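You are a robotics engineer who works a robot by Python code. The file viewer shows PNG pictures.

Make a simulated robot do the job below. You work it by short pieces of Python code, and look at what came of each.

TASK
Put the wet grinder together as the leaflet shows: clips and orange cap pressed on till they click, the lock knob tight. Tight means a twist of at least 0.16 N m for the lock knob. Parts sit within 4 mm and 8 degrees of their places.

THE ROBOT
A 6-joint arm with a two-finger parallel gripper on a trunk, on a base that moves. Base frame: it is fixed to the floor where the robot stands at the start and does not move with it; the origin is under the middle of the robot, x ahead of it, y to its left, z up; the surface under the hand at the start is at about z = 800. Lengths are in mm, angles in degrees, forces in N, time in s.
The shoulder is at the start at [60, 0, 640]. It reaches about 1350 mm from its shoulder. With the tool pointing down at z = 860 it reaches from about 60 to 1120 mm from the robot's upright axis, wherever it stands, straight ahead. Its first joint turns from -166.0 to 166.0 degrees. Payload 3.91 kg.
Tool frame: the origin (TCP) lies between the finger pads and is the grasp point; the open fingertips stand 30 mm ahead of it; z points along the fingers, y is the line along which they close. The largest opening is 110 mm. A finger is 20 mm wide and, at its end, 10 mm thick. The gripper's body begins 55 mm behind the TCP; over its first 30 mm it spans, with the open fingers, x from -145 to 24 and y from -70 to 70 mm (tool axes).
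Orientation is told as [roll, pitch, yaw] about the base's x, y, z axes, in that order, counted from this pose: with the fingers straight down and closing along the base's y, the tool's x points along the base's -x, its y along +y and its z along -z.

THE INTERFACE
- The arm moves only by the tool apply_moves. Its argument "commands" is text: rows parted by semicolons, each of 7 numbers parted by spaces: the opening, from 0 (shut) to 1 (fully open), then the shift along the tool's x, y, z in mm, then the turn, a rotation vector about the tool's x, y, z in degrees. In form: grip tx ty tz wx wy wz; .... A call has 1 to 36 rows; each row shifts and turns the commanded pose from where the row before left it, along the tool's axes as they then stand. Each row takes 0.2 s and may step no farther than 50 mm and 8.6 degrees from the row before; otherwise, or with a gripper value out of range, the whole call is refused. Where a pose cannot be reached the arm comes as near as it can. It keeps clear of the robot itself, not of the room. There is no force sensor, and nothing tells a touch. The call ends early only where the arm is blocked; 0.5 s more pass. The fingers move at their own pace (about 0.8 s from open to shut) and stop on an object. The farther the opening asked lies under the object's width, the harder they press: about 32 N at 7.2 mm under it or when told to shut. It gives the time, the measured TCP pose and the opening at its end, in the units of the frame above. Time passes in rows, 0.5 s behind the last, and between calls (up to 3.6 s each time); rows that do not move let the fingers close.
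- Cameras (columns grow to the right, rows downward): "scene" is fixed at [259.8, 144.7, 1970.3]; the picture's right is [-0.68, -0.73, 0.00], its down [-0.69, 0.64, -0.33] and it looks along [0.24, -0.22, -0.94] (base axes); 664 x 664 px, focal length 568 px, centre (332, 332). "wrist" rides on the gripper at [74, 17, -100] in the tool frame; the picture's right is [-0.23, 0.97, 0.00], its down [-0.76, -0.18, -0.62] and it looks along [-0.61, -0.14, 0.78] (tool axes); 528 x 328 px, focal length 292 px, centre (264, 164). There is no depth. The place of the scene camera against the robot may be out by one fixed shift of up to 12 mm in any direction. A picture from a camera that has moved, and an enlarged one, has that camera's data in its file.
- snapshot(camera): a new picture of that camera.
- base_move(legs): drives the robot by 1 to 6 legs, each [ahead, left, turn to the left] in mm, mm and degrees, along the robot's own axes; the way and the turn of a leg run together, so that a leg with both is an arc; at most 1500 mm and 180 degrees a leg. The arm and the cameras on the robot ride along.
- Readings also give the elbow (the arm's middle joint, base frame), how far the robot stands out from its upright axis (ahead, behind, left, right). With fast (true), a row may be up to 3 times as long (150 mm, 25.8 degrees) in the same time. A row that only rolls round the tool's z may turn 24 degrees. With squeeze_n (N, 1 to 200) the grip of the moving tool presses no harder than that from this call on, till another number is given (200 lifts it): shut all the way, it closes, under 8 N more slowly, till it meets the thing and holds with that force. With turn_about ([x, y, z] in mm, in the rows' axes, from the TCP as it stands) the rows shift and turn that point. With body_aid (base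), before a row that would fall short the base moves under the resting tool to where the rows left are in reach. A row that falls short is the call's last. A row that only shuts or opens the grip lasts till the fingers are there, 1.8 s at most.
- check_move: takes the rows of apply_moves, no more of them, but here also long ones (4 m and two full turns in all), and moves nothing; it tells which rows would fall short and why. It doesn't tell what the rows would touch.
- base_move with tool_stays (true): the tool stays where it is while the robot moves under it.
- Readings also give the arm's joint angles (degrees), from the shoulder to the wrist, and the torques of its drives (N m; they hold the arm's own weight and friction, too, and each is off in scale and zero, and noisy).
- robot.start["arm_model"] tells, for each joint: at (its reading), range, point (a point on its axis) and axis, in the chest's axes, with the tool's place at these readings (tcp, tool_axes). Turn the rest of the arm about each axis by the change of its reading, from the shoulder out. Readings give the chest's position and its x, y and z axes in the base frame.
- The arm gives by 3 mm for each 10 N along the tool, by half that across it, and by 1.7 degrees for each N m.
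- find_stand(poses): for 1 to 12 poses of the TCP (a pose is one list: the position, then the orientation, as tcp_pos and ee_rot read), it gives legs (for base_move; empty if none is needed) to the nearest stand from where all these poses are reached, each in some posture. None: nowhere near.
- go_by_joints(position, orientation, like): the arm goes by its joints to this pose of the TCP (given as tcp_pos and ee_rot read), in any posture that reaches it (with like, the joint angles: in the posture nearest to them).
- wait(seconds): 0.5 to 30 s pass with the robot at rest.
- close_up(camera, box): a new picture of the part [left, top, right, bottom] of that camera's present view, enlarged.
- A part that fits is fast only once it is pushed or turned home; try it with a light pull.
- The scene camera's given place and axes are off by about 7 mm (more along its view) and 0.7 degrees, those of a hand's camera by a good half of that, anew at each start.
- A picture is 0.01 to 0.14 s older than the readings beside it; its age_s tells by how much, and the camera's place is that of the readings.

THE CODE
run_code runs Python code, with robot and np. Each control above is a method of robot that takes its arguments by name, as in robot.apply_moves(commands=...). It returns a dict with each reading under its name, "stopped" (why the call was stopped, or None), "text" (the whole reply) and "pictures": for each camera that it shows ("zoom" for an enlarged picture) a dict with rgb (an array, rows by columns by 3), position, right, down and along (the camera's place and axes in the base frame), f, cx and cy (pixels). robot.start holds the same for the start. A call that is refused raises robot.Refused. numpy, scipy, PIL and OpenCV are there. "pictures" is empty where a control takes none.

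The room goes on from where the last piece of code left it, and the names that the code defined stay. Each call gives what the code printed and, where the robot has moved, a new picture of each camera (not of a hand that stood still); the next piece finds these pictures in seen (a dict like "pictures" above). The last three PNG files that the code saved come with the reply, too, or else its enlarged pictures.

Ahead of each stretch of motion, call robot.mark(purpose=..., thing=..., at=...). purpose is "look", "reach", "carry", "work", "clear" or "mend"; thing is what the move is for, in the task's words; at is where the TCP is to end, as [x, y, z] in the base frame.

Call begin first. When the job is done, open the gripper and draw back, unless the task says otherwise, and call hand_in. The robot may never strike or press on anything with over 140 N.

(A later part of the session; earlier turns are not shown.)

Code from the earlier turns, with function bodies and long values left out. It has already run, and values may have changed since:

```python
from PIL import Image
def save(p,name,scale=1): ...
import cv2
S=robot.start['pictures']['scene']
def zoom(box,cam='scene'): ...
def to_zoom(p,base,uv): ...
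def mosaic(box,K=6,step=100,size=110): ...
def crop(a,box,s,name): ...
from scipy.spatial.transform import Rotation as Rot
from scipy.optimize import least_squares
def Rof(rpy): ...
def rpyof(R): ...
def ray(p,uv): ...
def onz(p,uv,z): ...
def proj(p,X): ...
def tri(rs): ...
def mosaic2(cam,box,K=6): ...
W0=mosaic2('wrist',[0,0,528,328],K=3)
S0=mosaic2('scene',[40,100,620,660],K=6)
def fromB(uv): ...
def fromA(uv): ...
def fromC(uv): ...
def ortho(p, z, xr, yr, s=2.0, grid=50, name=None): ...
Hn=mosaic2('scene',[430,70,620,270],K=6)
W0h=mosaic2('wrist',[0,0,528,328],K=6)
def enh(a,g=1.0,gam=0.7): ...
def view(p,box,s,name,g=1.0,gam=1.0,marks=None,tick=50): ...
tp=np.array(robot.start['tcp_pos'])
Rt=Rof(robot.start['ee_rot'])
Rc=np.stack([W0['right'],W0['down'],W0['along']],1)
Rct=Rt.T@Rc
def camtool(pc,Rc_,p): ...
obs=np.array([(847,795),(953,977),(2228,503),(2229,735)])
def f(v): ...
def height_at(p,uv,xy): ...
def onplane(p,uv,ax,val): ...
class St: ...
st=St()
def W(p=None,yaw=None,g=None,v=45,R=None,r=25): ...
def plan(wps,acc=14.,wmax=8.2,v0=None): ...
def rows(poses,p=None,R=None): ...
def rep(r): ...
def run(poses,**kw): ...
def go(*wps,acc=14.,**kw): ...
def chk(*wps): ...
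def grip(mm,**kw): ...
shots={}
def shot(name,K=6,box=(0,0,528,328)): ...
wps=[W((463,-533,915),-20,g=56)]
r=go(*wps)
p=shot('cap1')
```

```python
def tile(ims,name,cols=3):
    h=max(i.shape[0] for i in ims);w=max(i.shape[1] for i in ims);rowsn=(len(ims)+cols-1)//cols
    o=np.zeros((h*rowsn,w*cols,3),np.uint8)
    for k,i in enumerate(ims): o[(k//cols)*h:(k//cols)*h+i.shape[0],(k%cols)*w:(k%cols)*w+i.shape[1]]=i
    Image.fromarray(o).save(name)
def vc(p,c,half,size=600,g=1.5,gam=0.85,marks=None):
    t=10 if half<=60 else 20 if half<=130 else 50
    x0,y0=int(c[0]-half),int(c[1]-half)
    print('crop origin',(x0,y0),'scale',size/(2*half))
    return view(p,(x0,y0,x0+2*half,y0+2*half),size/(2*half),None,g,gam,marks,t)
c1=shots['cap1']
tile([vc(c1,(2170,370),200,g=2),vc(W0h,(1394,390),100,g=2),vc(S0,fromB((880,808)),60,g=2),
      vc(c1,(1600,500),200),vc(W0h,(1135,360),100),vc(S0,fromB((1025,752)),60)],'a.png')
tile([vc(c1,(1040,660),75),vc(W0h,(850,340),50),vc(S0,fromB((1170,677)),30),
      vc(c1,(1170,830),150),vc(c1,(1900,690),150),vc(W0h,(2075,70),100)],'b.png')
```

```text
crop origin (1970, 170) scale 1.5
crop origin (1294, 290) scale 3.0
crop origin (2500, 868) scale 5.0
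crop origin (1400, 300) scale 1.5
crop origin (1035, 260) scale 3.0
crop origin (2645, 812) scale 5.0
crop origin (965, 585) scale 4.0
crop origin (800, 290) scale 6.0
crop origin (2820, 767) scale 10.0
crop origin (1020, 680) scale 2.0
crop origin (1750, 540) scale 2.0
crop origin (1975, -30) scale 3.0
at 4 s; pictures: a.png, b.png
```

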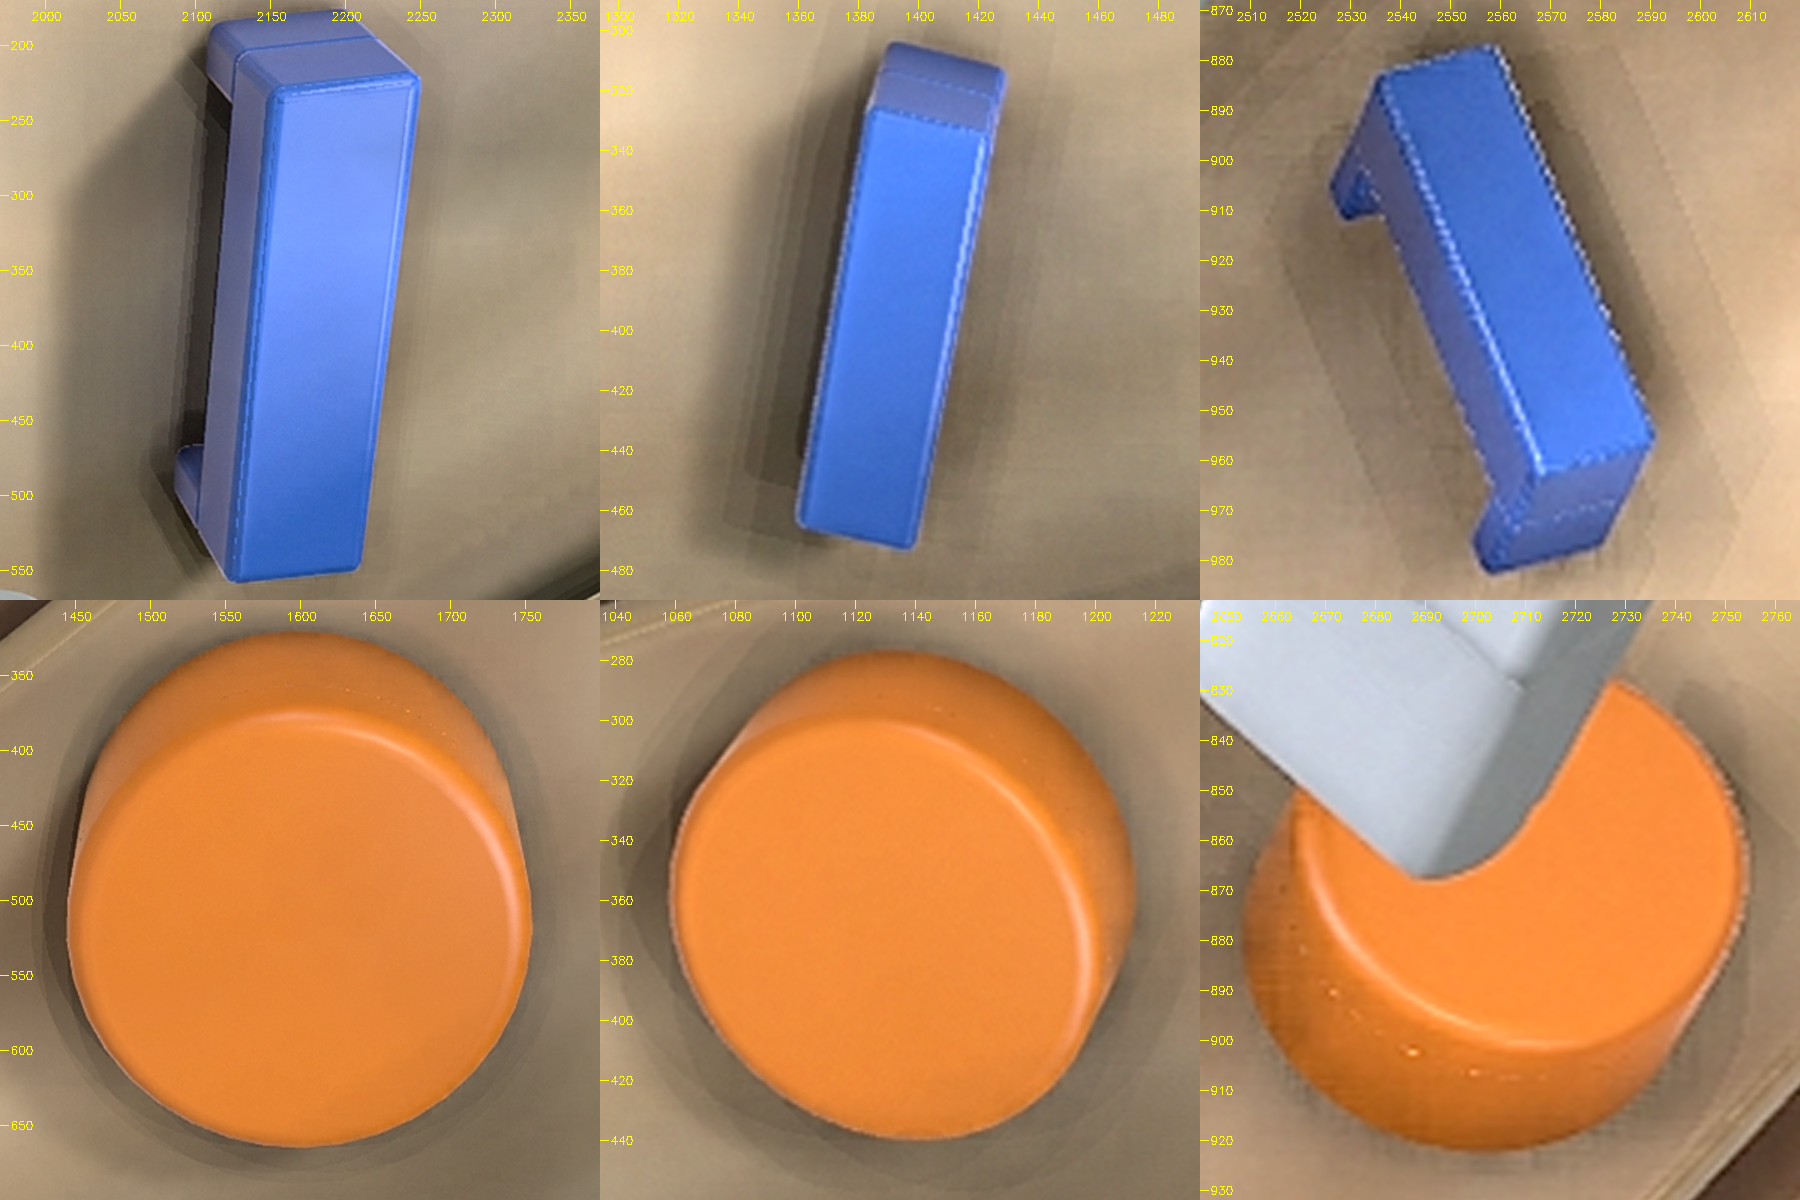

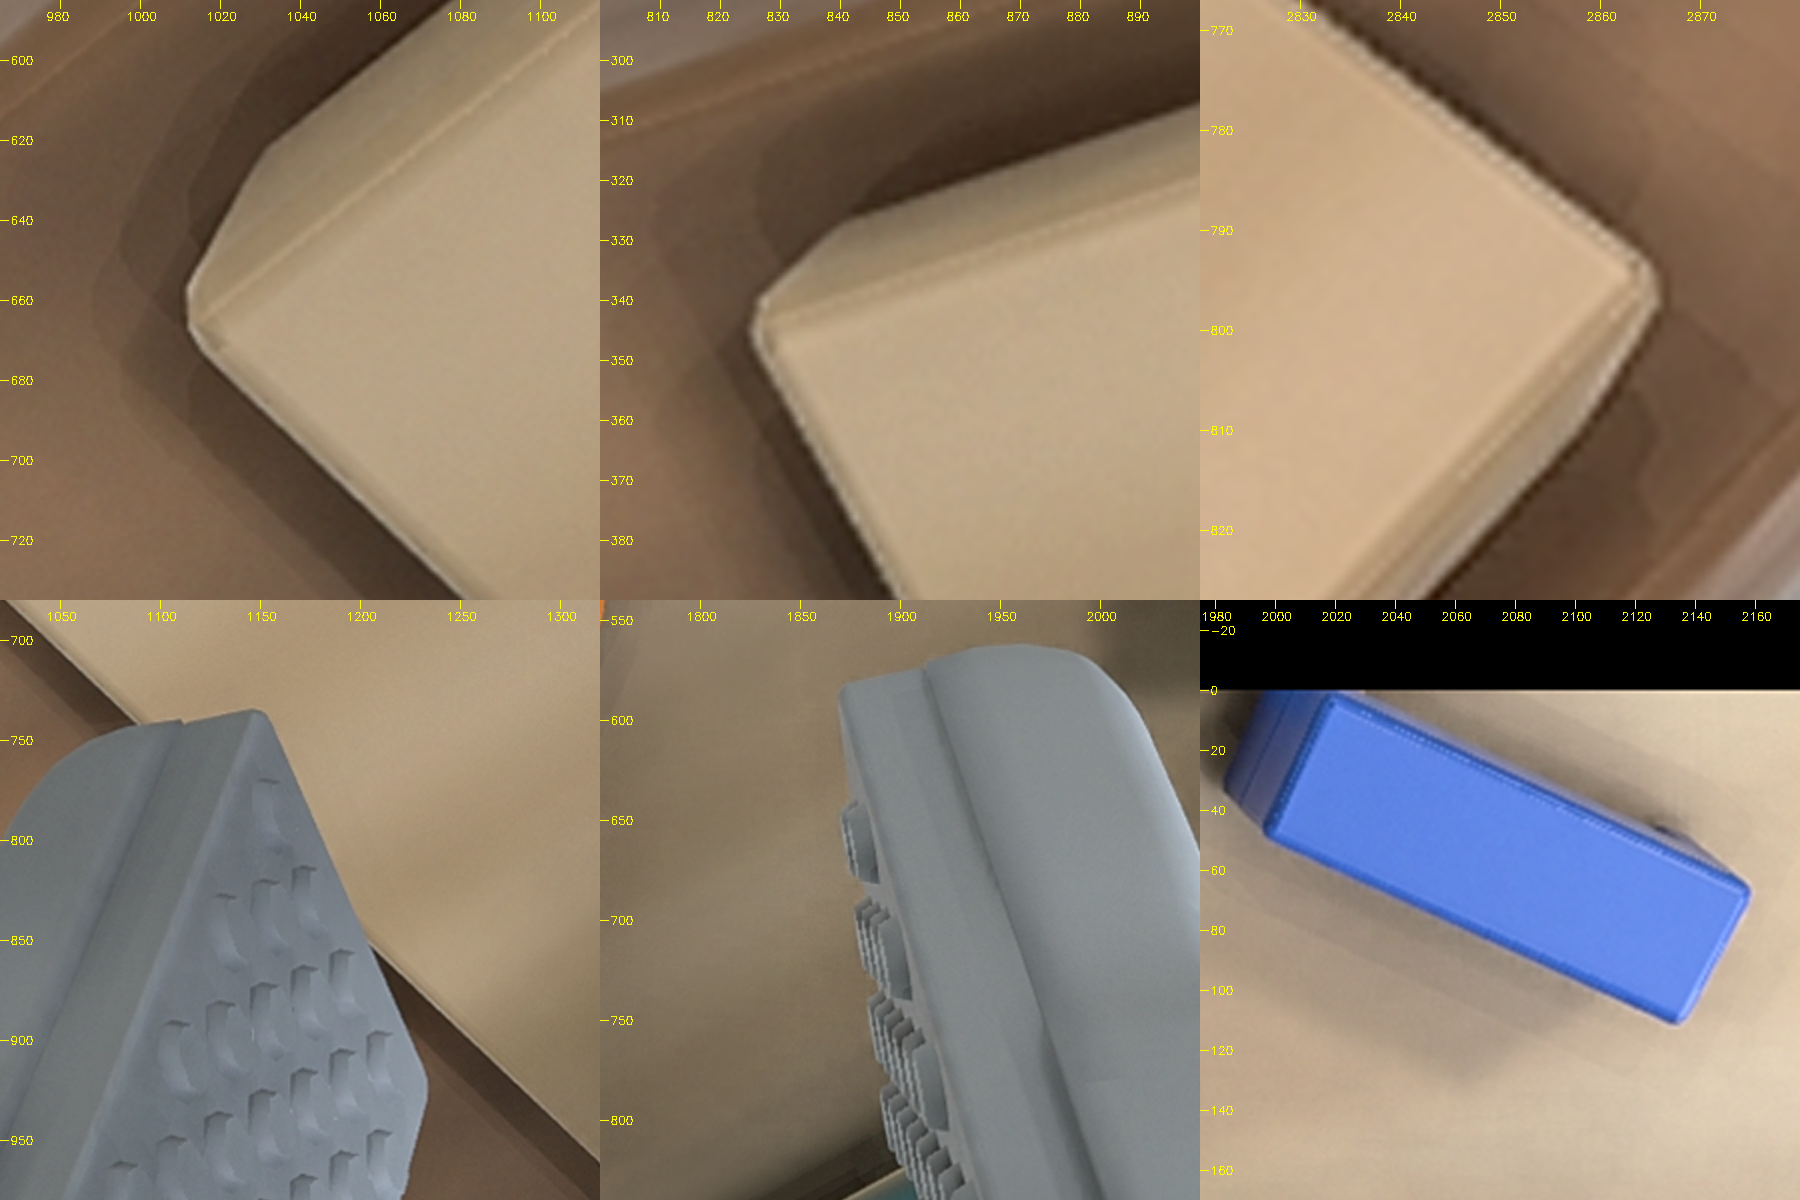

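```python
from scipy.sparse import lil_matrix
TH=np.linspace(0,2*np.pi,24,endpoint=False); DIRS=np.stack([np.cos(TH),np.sin(TH)],1)
def colmask(rgb,kind):
    a=cv2.GaussianBlur(rgb,(0,0),0.8).astype(np.float32)+3; r,g,b=a[...,0],a[...,1],a[...,2]; s=r+g+b
    if kind=='blue': return (b-np.maximum(r,g))/s>0.07
    if kind=='orange': return ((r-b)/s>0.33)&((r-g)/s>0.17)
    if kind=='brass': return ((g-b)/s>0.19)
    if kind=='red': return ((r-g)/s>0.26)
    if kind=='green': return ((g-np.maximum(r,b))/s>0.08)
    if kind=='yellow': return ((g-b)/s>0.19)
def sil(p,c,half,kind):
    x0,y0=max(0,int(c[0]-half)),max(0,int(c[1]-half)); sub=p['rgb'][y0:int(c[1]+half),x0:int(c[0]+half)]
    m=(colmask(sub,kind) if isinstance(kind,str) else kind(sub)).astype(np.uint8); m=cv2.morphologyEx(m,cv2.MORPH_OPEN,np.ones((3,3),np.uint8))
    cs,_=cv2.findContours(m,cv2.RETR_EXTERNAL,cv2.CHAIN_APPROX_NONE); cc=max(cs,key=cv2.contourArea)[:,0,:]+[x0+0.5,y0+0.5]
    d=cc@DIRS.T; sv=d.max(0)+0.4; at=cc[d.argmax(0)]
    ok=(at[:,0]>3)&(at[:,1]>3)&(at[:,0]<p['rgb'].shape[1]-3)&(at[:,1]<p['rgb'].shape[0]-3)
    return sv,ok,cc
A48=np.linspace(0,2*np.pi,72,endpoint=False)
def cyl(x,y,r,z0,z1,e=0.6):
    o=[]
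    for rr,z in((r-e,z0),(r,z0+e),(r,z1-e),(r-e,z1)): o.append(np.stack([x+rr*np.cos(A48),y+rr*np.sin(A48),np.full(72,z)],1))
    return np.concatenate(o)
SG=np.array([(a,b,c) for a in(-1,1) for b in(-1,1) for c in(-1,1)],float)
def box(x,y,yaw,L,Wd,z0,z1,e=0.5):
    h=np.array([L/2,Wd/2,(z1-z0)/2]); o=np.concatenate([SG*(h-e*(1-np.eye(3)[k])) for k in range(3)])
    c,s=np.cos(np.radians(yaw)),np.sin(np.radians(yaw))
    return np.stack([x+c*o[:,0]-s*o[:,1],y+s*o[:,0]+c*o[:,1],o[:,2]+(z0+z1)/2],1)
def rv(w): return cv2.Rodrigues(np.radians(np.asarray(w,float)))[0]
def orth(M): u,_,v=np.linalg.svd(M); return u@v
Rm0=orth(Rct); pm0=np.array([73.8,17.4,-100.]); Rs0=orth(np.stack([S['right'],S['down'],S['along']],1))
V={'mount':np.array([-2,4,7,0,0,0.]),'scene':np.zeros(6),'off':np.zeros(3),'zb':np.array([815.]),'fing':np.array([10,0.4,0.])}
terms={}
def toolpose(V,n):
    p=shots[n]; d=V['T_'+n]; return p['cmd'][0]+d[:3], rv(d[3:])@p['cmd'][1]
def cam(n,V_=None):
    V_=V if V_ is None else V_
    p=shots[n]; q={k:p[k] for k in('f','cx','cy','rgb')}
    if n[0]=='S':
        Rr=rv(V_['scene'][3:])@Rs0; q['position']=S['position']+V_['scene'][:3]
    else:
        t,Rr=toolpose(V_,n); q['position']=t+Rr@(pm0+V_['mount'][:3]); Rr=Rr@rv(V_['mount'][3:])@Rm0
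    q['right'],q['down'],q['along']=Rr[:,0],Rr[:,1],Rr[:,2]; return q
def camT(n,V_=None):
    V_=V if V_ is None else V_
    p=shots[n]; q={k:p[k] for k in('f','cx','cy','rgb')}; q['position']=pm0+V_['mount'][:3]; Rr=rv(V_['mount'][3:])@Rm0
    q['right'],q['down'],q['along']=Rr[:,0],Rr[:,1],Rr[:,2]; return q
def cdeps(n): return ['scene'] if n[0]=='S' else ['mount','T_'+n]
def lg(Rr): return np.degrees(cv2.Rodrigues(Rr)[0].ravel())
def addshot(n,cmdw=1.0):
    p=shots[n]; V.setdefault('T_'+n,np.zeros(6))
    Rc_=orth(np.stack([p['right'],p['down'],p['along']],1))@Rm0.T; pc_=p['position']-Rc_@pm0; Rr_=Rof(p['rot'])
    def f(V):
        t,Rr=toolpose(V,n); d=V['T_'+n]
        return np.r_[(t-p['tcp'])/0.7,lg(Rr@Rr_.T)/0.15,(t-pc_)/0.8,lg(Rr@Rc_.T)/0.15,cmdw*(d[:3]-V['off'])/0.6,cmdw*d[3:]/0.12]
    terms['pose_'+n]=(f,['T_'+n,'off'])
terms['prior']=(lambda V:np.r_[V['mount'][:3]/5,V['mount'][3:]/0.4,V['scene'][:3]/12,V['scene'][3:]/0.7,V['off']/1.0,(V['fing']-[10,0.4,0])/[0.3,0.4,0.7]],['mount','scene','off','fing'])
models={}
def addsil(n,obj,c,half,kind,sig=1.5,drop=None):
    sv,ok,cc=sil(shots[n],c,half,kind)
    if drop is not None: ok=ok&~drop(np.degrees(TH))
    fn,deps=models[obj]
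    terms['sil_%s_%s'%(obj,n)]=(lambda V:(((proj(cam(n,V),fn(V))@DIRS.T).max(0)-sv)/sig)[ok]*0.6,deps+cdeps(n))
def addpt(n,name,uv,sig=1.5,fn=None,deps=None):
    if fn is None: fn=lambda V:V[name]; deps=[name]
    terms['pt_%s_%s'%(name,n)]=(lambda V:((proj(cam(n,V),fn(V))-np.array(uv))/sig).ravel(),deps+cdeps(n))
def addfing(n,w,pts,sig=2.):
    def f(V):
        hw,rec,dz=V['fing']
        return np.concatenate([(proj(camT(n,V),[sx*hw,sy*(w/2+rec),30+dz])-np.array(uv))/sig for (sx,sy),uv in pts.items()])
    terms['fing_'+n]=(f,['mount','fing'])
def solve(free=None,it=12,show=True):
    keys=[k for k in V if free is None or k in free]; idx={};n=0
    for k in keys: idx[k]=n;n+=len(V[k])
    T=[(nm,f,[d for d in dict.fromkeys(ds) if d in idx]) for nm,(f,ds) in terms.items()]; T=[t for t in T if t[2]]
    for _ in range(it):
        Hh=np.eye(n)*1e-6;g=np.zeros(n)
        for nm,f,ds in T:
            r0=f(V); w=1/np.sqrt(np.sqrt(1+(r0/2)**2)); cols=[];J=[]
            for d in ds:
                for j in range(len(V[d])):
                    o=V[d][j];V[d][j]=o+1e-3;J.append((f(V)-r0)/1e-3*w);V[d][j]=o;cols.append(idx[d]+j)
            J=np.array(J); Hh[np.ix_(cols,cols)]+=J@J.T; g[cols]+=J@(r0*w)
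        dx=-np.linalg.solve(Hh+1e-4*np.eye(n),g)
        for k in keys: V[k]+=dx[idx[k]:idx[k]+len(V[k])]
        if np.abs(dx).max()<0.01: break
    sd=np.sqrt(np.diag(np.linalg.inv(Hh)))
    if show:
        for k in keys:
            if show is True or k in show: print(k,V[k],'+-',sd[idx[k]:idx[k]+len(V[k])])
        print('large:',{nm:round(float(np.sqrt(np.mean(f(V)**2))),1) for nm,f,ds in T if np.sqrt(np.mean(f(V)**2))>1.0})
shots['S0']=S0
addshot('w0');addshot('cap1')
addfing('w0',110,{(1,-1):(847,795),(-1,-1):(953,977),(1,1):(2228,503),(-1,1):(2229,735)})
addfing('cap1',56,{(1,-1):(1151,732),(-1,-1):(1236,921),(1,1):(1868,581)})
V['clipdim']=np.array([38,10,14.]);V['clipA']=np.array([485,-473,-30.]);V['clipB']=np.array([450,-310,56.])
V['cap']=np.array([466,-533,17,16.]);V['brass']=np.array([477,-393,18,4.])
def clipmodel(k): models[k]=(lambda V:box(*V[k],V['clipdim'][0],V['clipdim'][1],V['zb'][0],V['zb'][0]+V['clipdim'][2]),[k,'clipdim','zb'])
def cylmodel(k,e=0.6): models[k]=(lambda V:cyl(*V[k][:3],V['zb'][0],V['zb'][0]+V[k][3],e),[k,'zb'])
clipmodel('clipA');clipmodel('clipB');cylmodel('cap',0.9);cylmodel('brass',0.4)
addsil('cap1','clipA',(2170,370),220,'blue');addsil('w0','clipA',(1394,390),110,'blue');addsil('S0','clipA',fromB((880,808)),70,'blue',1)
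addsil('w0','clipB',(2075,70),110,'blue');addsil('S0','clipB',fromB((648,1157)),70,'blue',1)
addsil('cap1','cap',(1600,500),200,'orange');addsil('w0','cap',(1135,360),100,'orange');addsil('S0','cap',fromB((1025,752)),60,'orange',1,drop=lambda a:(a>170)&(a<300))
addsil('w0','brass',(1712,260),100,'brass');addsil('S0','brass',fromB((747,968)),60,'brass',1)
V['bc']=np.array([447,-606.]);fb=lambda V:np.r_[V['bc'],V['zb']]
addpt('cap1','bc',(1020.5,671),1.5,fb,['bc','zb']);addpt('w0','bc',(829.5,347),1.2,fb,['bc','zb']);addpt('S0','bc',(2863.3,793.6),1,fb,['bc','zb'])
V['shaft']=np.array([622,-472,890,957,1028.])
fs=lambda k:(lambda V:np.r_[V['shaft'][:2],V['shaft'][k]])
addpt('S0','shf',(2314,585),1.5,fs(2),['shaft']);addpt('w0','shf',(1530,1014),2,fs(2),['shaft'])
addpt('S0','shs',(2344.5,475),1.5,fs(3),['shaft']);addpt('w0','shs',(1523,1208),2,fs(3),['shaft'])
addpt('S0','sht',(2378.3,351.5),0.7,fs(4),['shaft'])
V['pin']=np.array([620,-315,985.]);addpt('w0','pin',(2259,1136),1.2);addpt('S0','pin',fromB((358,605.5)),1)
solve()
```

```text
mount [-1.8   3.94  5.4  -0.02  0.35 -0.03] +- [0.47 0.39 0.89 0.12 0.16 0.1 ]
scene [-0.29  8.81  1.21 -0.19 -0.36 -0.08] +- [4.25 3.01 3.85 0.14 0.21 0.14]
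off [-0.08  0.06  0.5 ] +- [0.5  0.49 0.51]
zb [813.06] +- [1.41]
fing [ 9.95  1.13 -0.09] +- [0.08 0.2  0.69]
T_w0 [ 0.22  0.07  0.07 -0.05  0.01  0.02] +- [0.45 0.43 0.45 0.07 0.08 0.07]
T_cap1 [-0.42  0.06  1.17  0.02 -0.03  0.06] +- [0.44 0.43 0.46 0.08 0.08 0.07]
clipdim [34.64  9.67 17.73] +- [0.24 0.17 0.52]
clipA [ 490.37 -471.52  -27.12] +- [0.73 0.55 0.3 ]
clipB [ 451.97 -306.51   55.63] +- [0.8  0.68 0.5 ]
cap [ 469.16 -529.69   16.66   18.24] +- [0.71 0.59 0.15 0.69]
brass [ 480.54 -390.55   17.95    4.1 ] +- [0.78 0.58 0.16 0.93]
bc [ 452.01 -605.37] +- [0.7 0.8]
shaft [ 632.7  -471.01  893.39  963.1  1031.26] +- [1.41 0.76 2.02 1.7  1.64]
pin [ 625.94 -312.81  984.25] +- [1.25 0.71 1.34]
large: {}
at 4 s; pictures: none, as the robot has not moved
```

```python
r=go(W((469.3,-529.8,880),g=50,v=25),W((469.3,-529.8,849),g=46,v=15))
p=shot('cap2'); save(p,'a.png',0.5)
addshot('cap2')
print(proj(cam('cap2'),[469.2,-529.7,831]),proj(cam('cap2'),[490.4,-471.5,831]))
Hn2=mosaic2('scene',[430,120,560,280],K=6); save(Hn2,'b.png')
```

```text
t 5.4 tcp [468.6, -529.2, 849.7] [0.0, -0.3, -19.8] w 46.0 | cmd [ 469.3 -529.8  849. ] [  0.   0. -20.] | d [-0.7  0.6  0.7] | stopped None
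   q [52.4, 9.1, 0.0, 102.7, 0.2, 67.8, -32.7] tq [0.4, -34.19, 2.01, -16.81, 0.03, -0.3, -0.34]
cam in tool [ 73.21  17.35 -99.78] in cmd [  74.66   17.42 -100.1 ]
[1525.83  842.9 ] [2360.36  681.43]
at 5 s; pictures: scene, wrist, a.png, b.png
```

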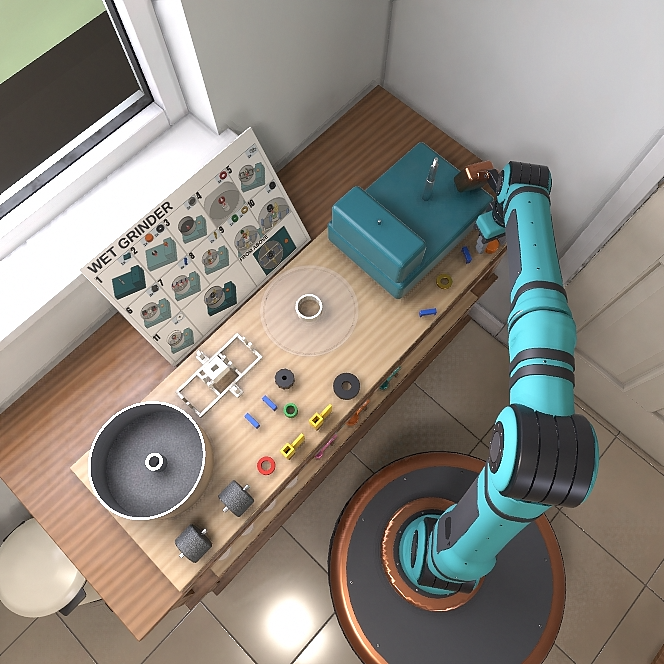

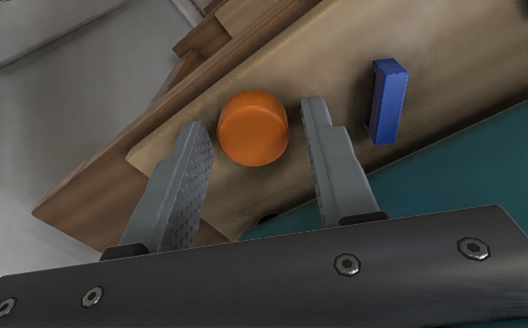

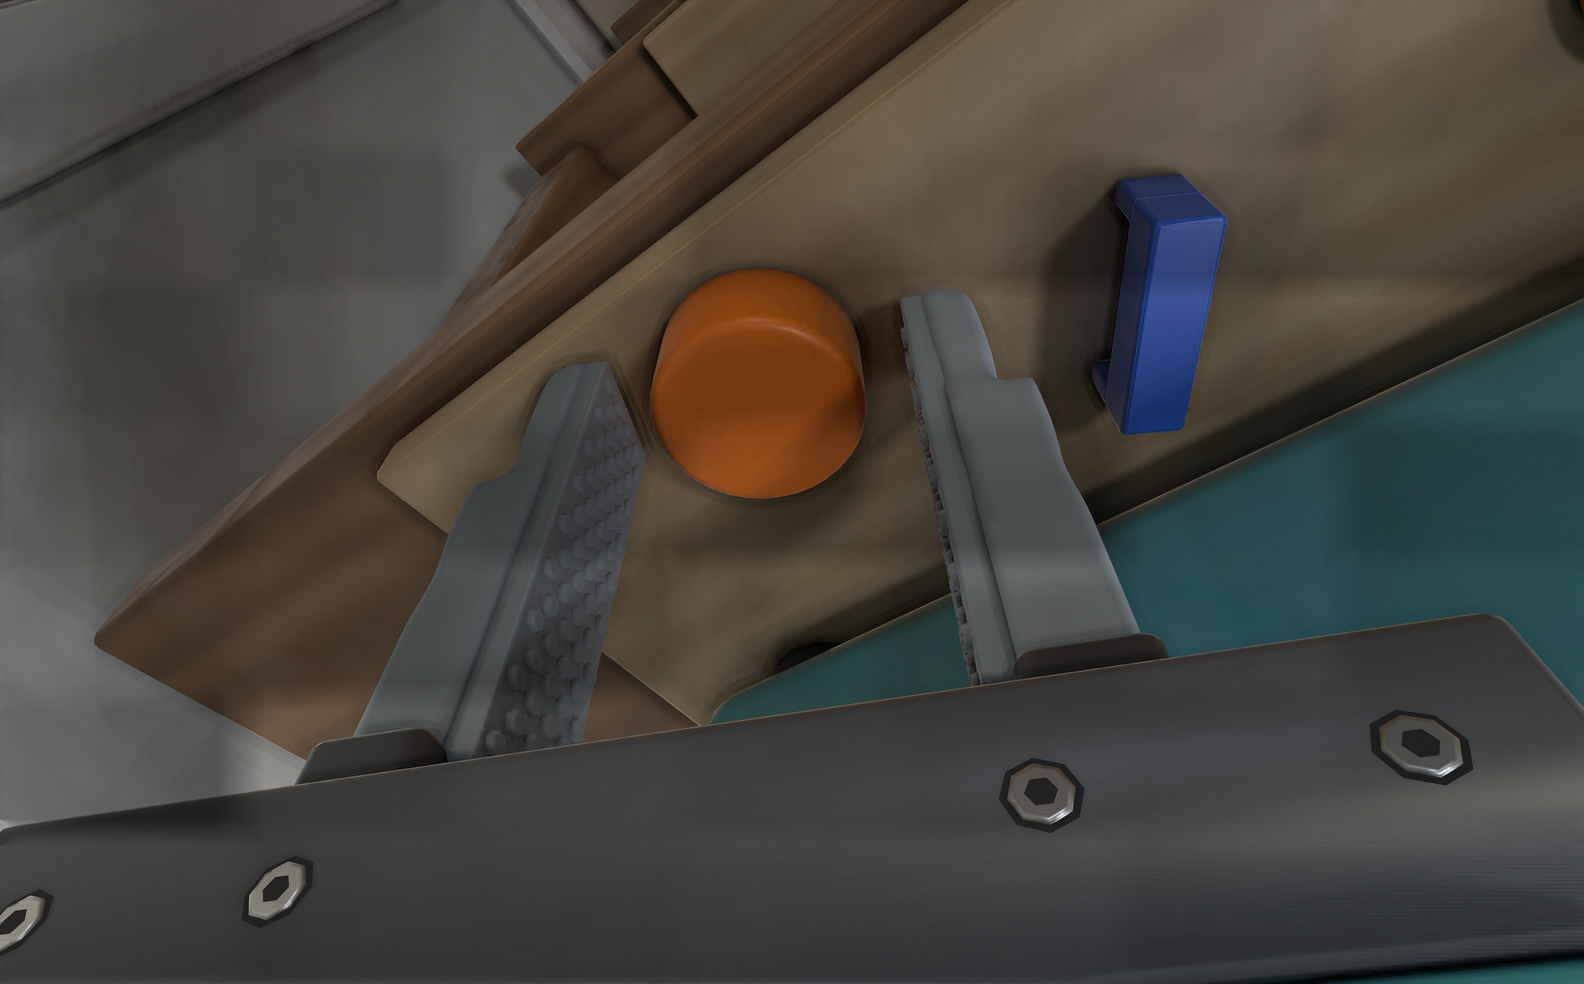

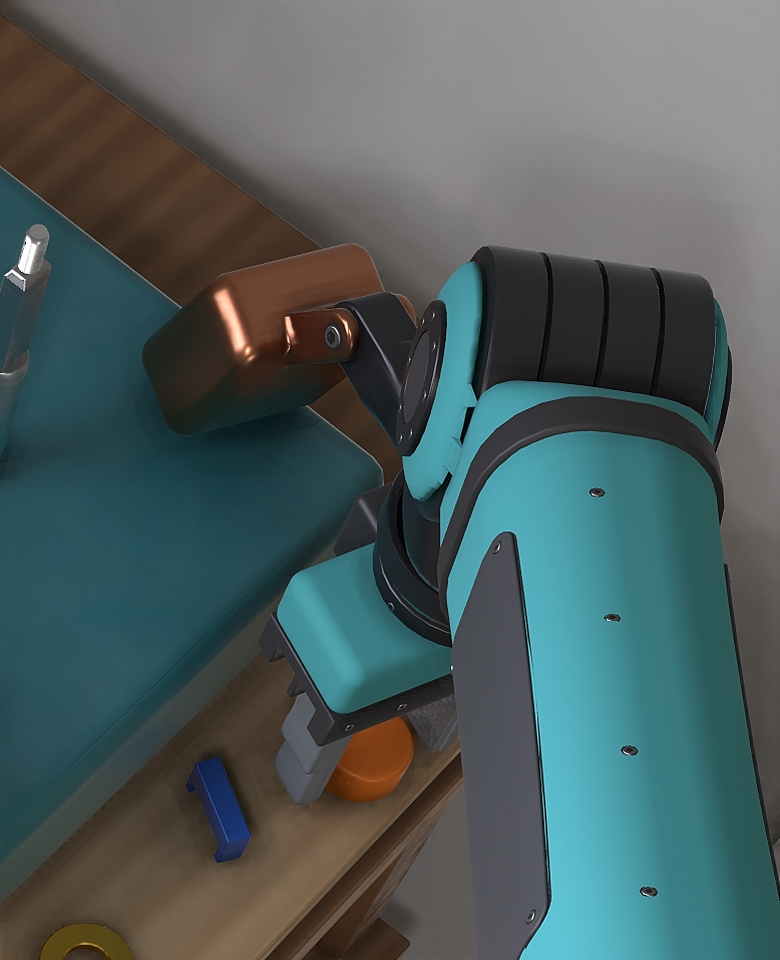

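```python
c2=shots['cap2']
addsil('cap2','clipA',(2320,610),300,'blue',2);addsil('cap2','cap',(1516,770),260,'orange',2)
tile([vc(c2,(790,930),75),vc(c2,(1250,820),130),vc(c2,(1850,660),130)],'a.png')
solve()
t,Rr=toolpose(V,'cap2'); print('cap in tool',Rr.T@(np.r_[V['cap'][:2],V['zb']]-t))
```

```text
crop origin (715, 855) scale 4.0
crop origin (1120, 690) scale 2.3076923076923075
crop origin (1720, 530) scale 2.3076923076923075
mount [-2.05  4.03  5.34  0.02  0.45 -0.02] +- [0.43 0.33 0.89 0.1  0.13 0.09]
scene [-0.46  9.96  2.53 -0.19 -0.34 -0.09] +- [4.25 2.8  3.48 0.13 0.21 0.13]
off [-0.2   0.18  0.52] +- [0.43 0.42 0.43]
zb [812.11] +- [1.15]
fing [ 9.94  1.12 -0.08] +- [0.08 0.2  0.69]
T_w0 [ 0.2   0.2   0.11 -0.04  0.    0.01] +- [0.43 0.41 0.44 0.07 0.08 0.07]
T_cap1 [-0.75 -0.06  0.84  0.01 -0.02  0.05] +- [0.34 0.33 0.36 0.07 0.08 0.07]
clipdim [34.73  9.65 17.84] +- [0.19 0.14 0.38]
clipA [ 490.16 -471.63  -27.06] +- [0.55 0.4  0.24]
clipB [ 451.72 -306.32   55.62] +- [0.67 0.52 0.5 ]
cap [ 468.87 -529.93   16.7    18.27] +- [0.52 0.44 0.11 0.43]
brass [ 480.32 -390.53   17.98    4.11] +- [0.62 0.45 0.16 0.91]
bc [ 451.67 -605.82] +- [0.54 0.61]
shaft [ 632.77 -471.12  892.56  962.44 1030.78] +- [1.23 0.69 1.88 1.6  1.58]
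pin [ 626.07 -312.68  983.58] +- [1.07 0.6  1.23]
T_cap2 [-0.14  0.47  0.79 -0.04 -0.16  0.09] +- [0.37 0.35 0.39 0.08 0.08 0.07]
large: {}
cap in tool [ 0.18 -0.68 37.68]
at 5 s; pictures: a.png
```

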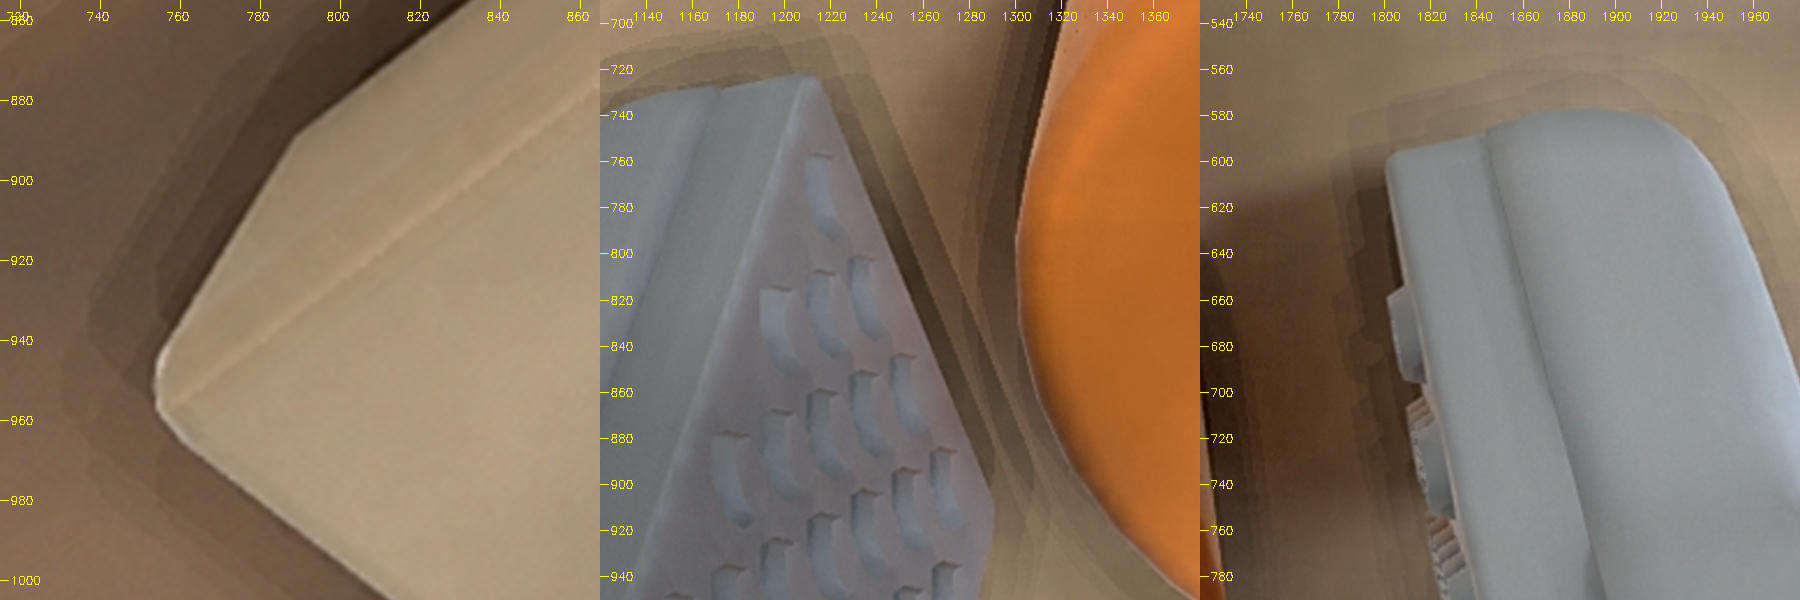

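```python
grip(0)
robot.mark(purpose='carry',thing='orange cap',at=[626,-313,1008])
wps=[W((469.3,-529.8,900),-20,v=25),W((490,-500,1020),-45,r=70),W((626,-312.7,1080),-120)]
chk(*wps)
go(*wps)
p=shot('pin1'); save(p,'a.png',0.5); addshot('pin1')
print(proj(cam('pin1'),V['pin']))
Hn3=mosaic2('scene',[320,90,500,280],K=6); save(Hn3,'b.png')
```

```text
t 6.4 tcp [468.1, -528.8, 849.6] [0.2, -0.2, -19.8] w 32.3 | cmd [ 469.3 -529.8  849. ] [  0.   0. -20.] | d [-1.2  1.   0.6] | stopped None
   q [52.4, 9.1, 0.0, 102.7, 0.2, 67.9, -32.7] tq [0.84, -32.28, 0.89, -17.36, 0.1, -0.02, -0.24]
18 rows; every row is in reach
t 10.5 tcp [625.2, -313.4, 1081.2] [0.0, 0.1, -119.8] w 32.3 | cmd [ 626.  -312.7 1080. ] [   0.    0. -120.] | d [-0.8 -0.7  1.2] | stopped None
   q [28.9, 5.0, 0.0, 83.4, 0.0, 91.6, 90.9] tq [0.93, -29.83, 1.21, -18.24, -0.01, -0.19, -0.26]
cam in tool [ 76.01  18.33 -99.57] in cmd [  74.9    17.73 -100.9 ]
[1545.15  455.94]
at 10 s; pictures: scene, wrist, a.png, b.png
```

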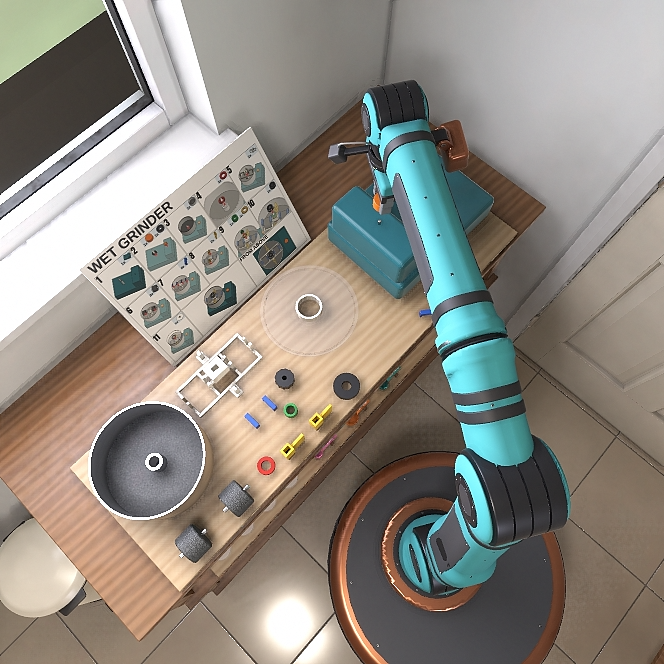

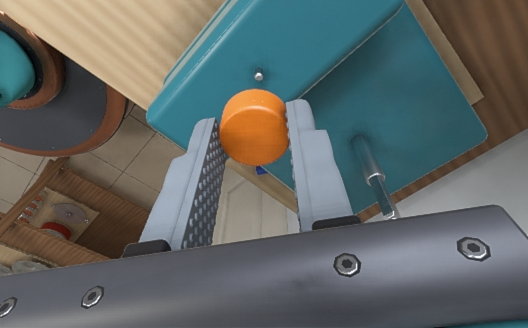

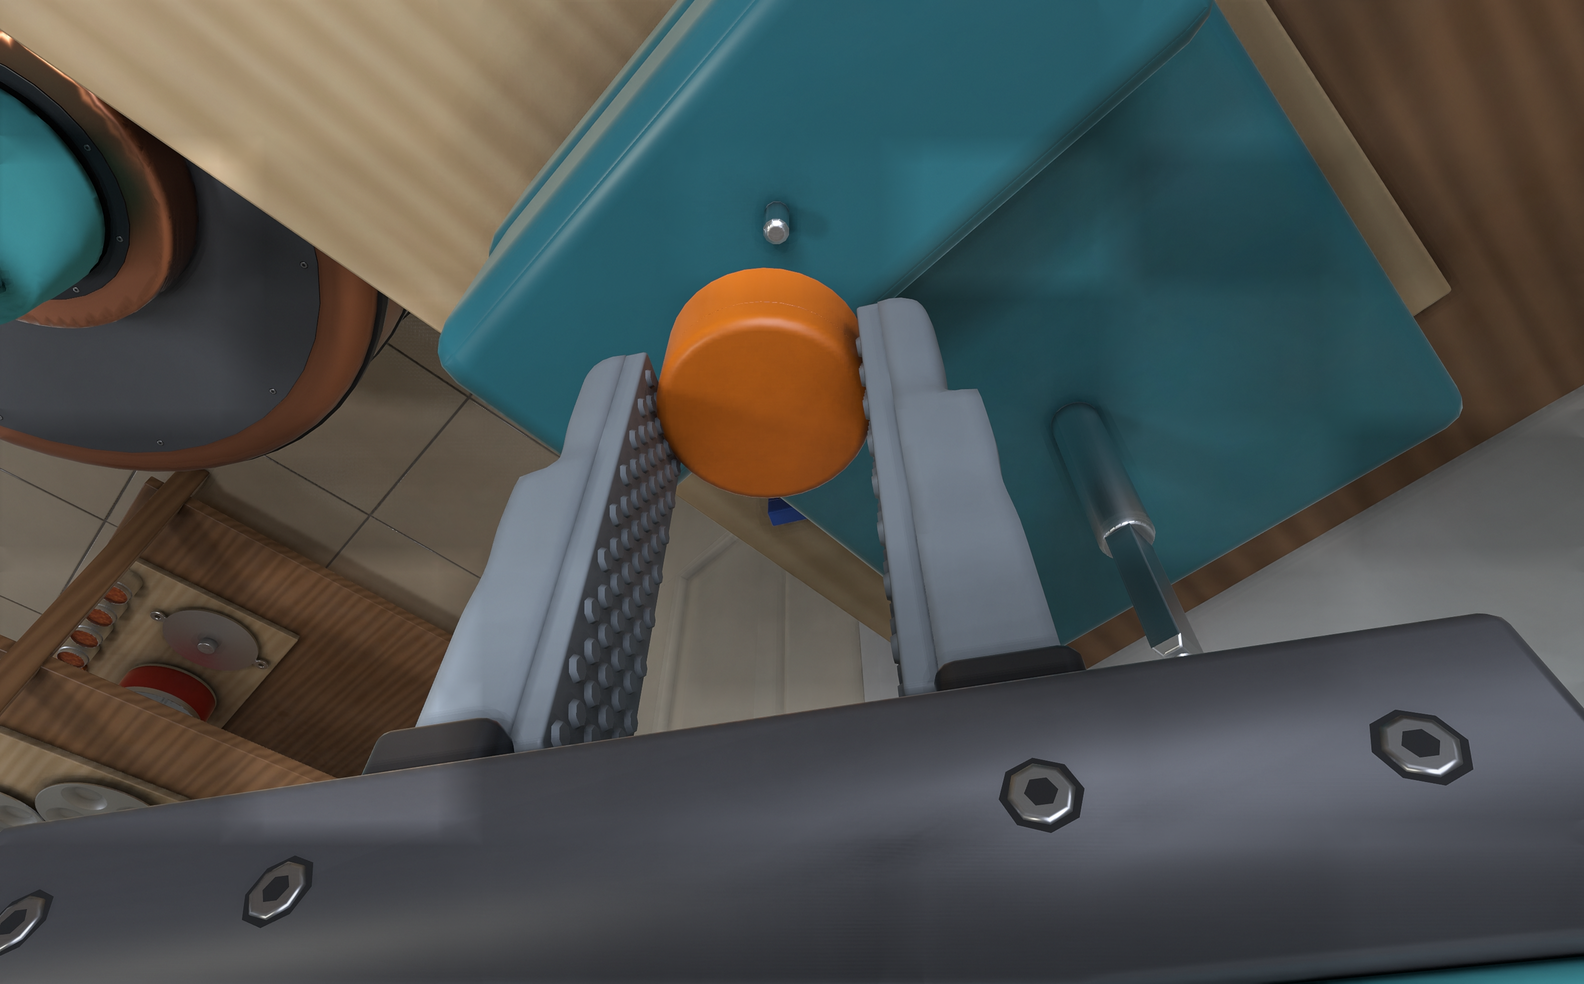

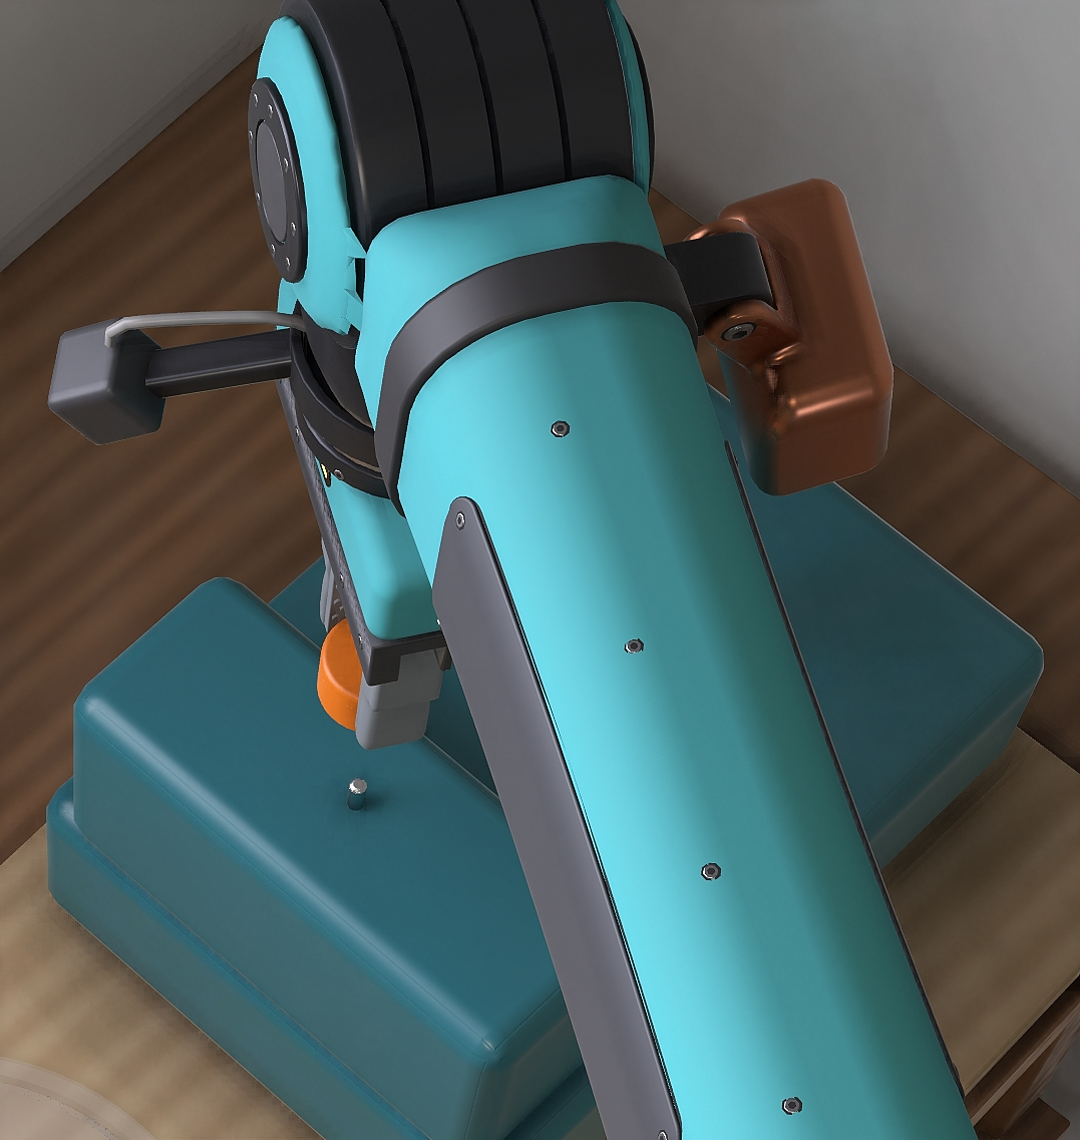

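```python
p1=shots['pin1']
tile([vc(p1,(1552,445),60,g=1.2),vc(W0h,(2250,1115),50,g=1.2),vc(S0,fromB((357,612)),25,g=1.2),
      vc(p1,(2170,870),100,g=1.8),vc(p1,(2255,1070),75),vc(p1,(2345,1270),75)],'a.png')
sv,ok,cc=sil(p1,(1530,770),260,'orange')
okk=(np.abs(np.sin(TH))>0.3)
def fcap(v):
    P=cyl(v[0],v[1],V['cap'][2],v[2]-V['cap'][3],v[2],0.9)
    return ((proj(camT('pin1'),P)@DIRS.T).max(0)-sv)[okk]
r=least_squares(fcap,[0,0,37.7]);print(r.x,r.fun)
```

```text
crop origin (1492, 385) scale 5.0
crop origin (2200, 1065) scale 6.0
crop origin (2012, 707) scale 12.0
crop origin (2070, 770) scale 3.0
crop origin (2180, 995) scale 4.0
crop origin (2270, 1195) scale 4.0
[-0.18  0.19 38.21] [ 1.95  1.67  0.36 -0.72 -1.16 -1.03 -0.19 -0.15  0.39  0.34  0.32 -0.07  0.41  0.58  0.22 -0.4  -0.77 -2.02]
at 10 s; pictures: a.png
```

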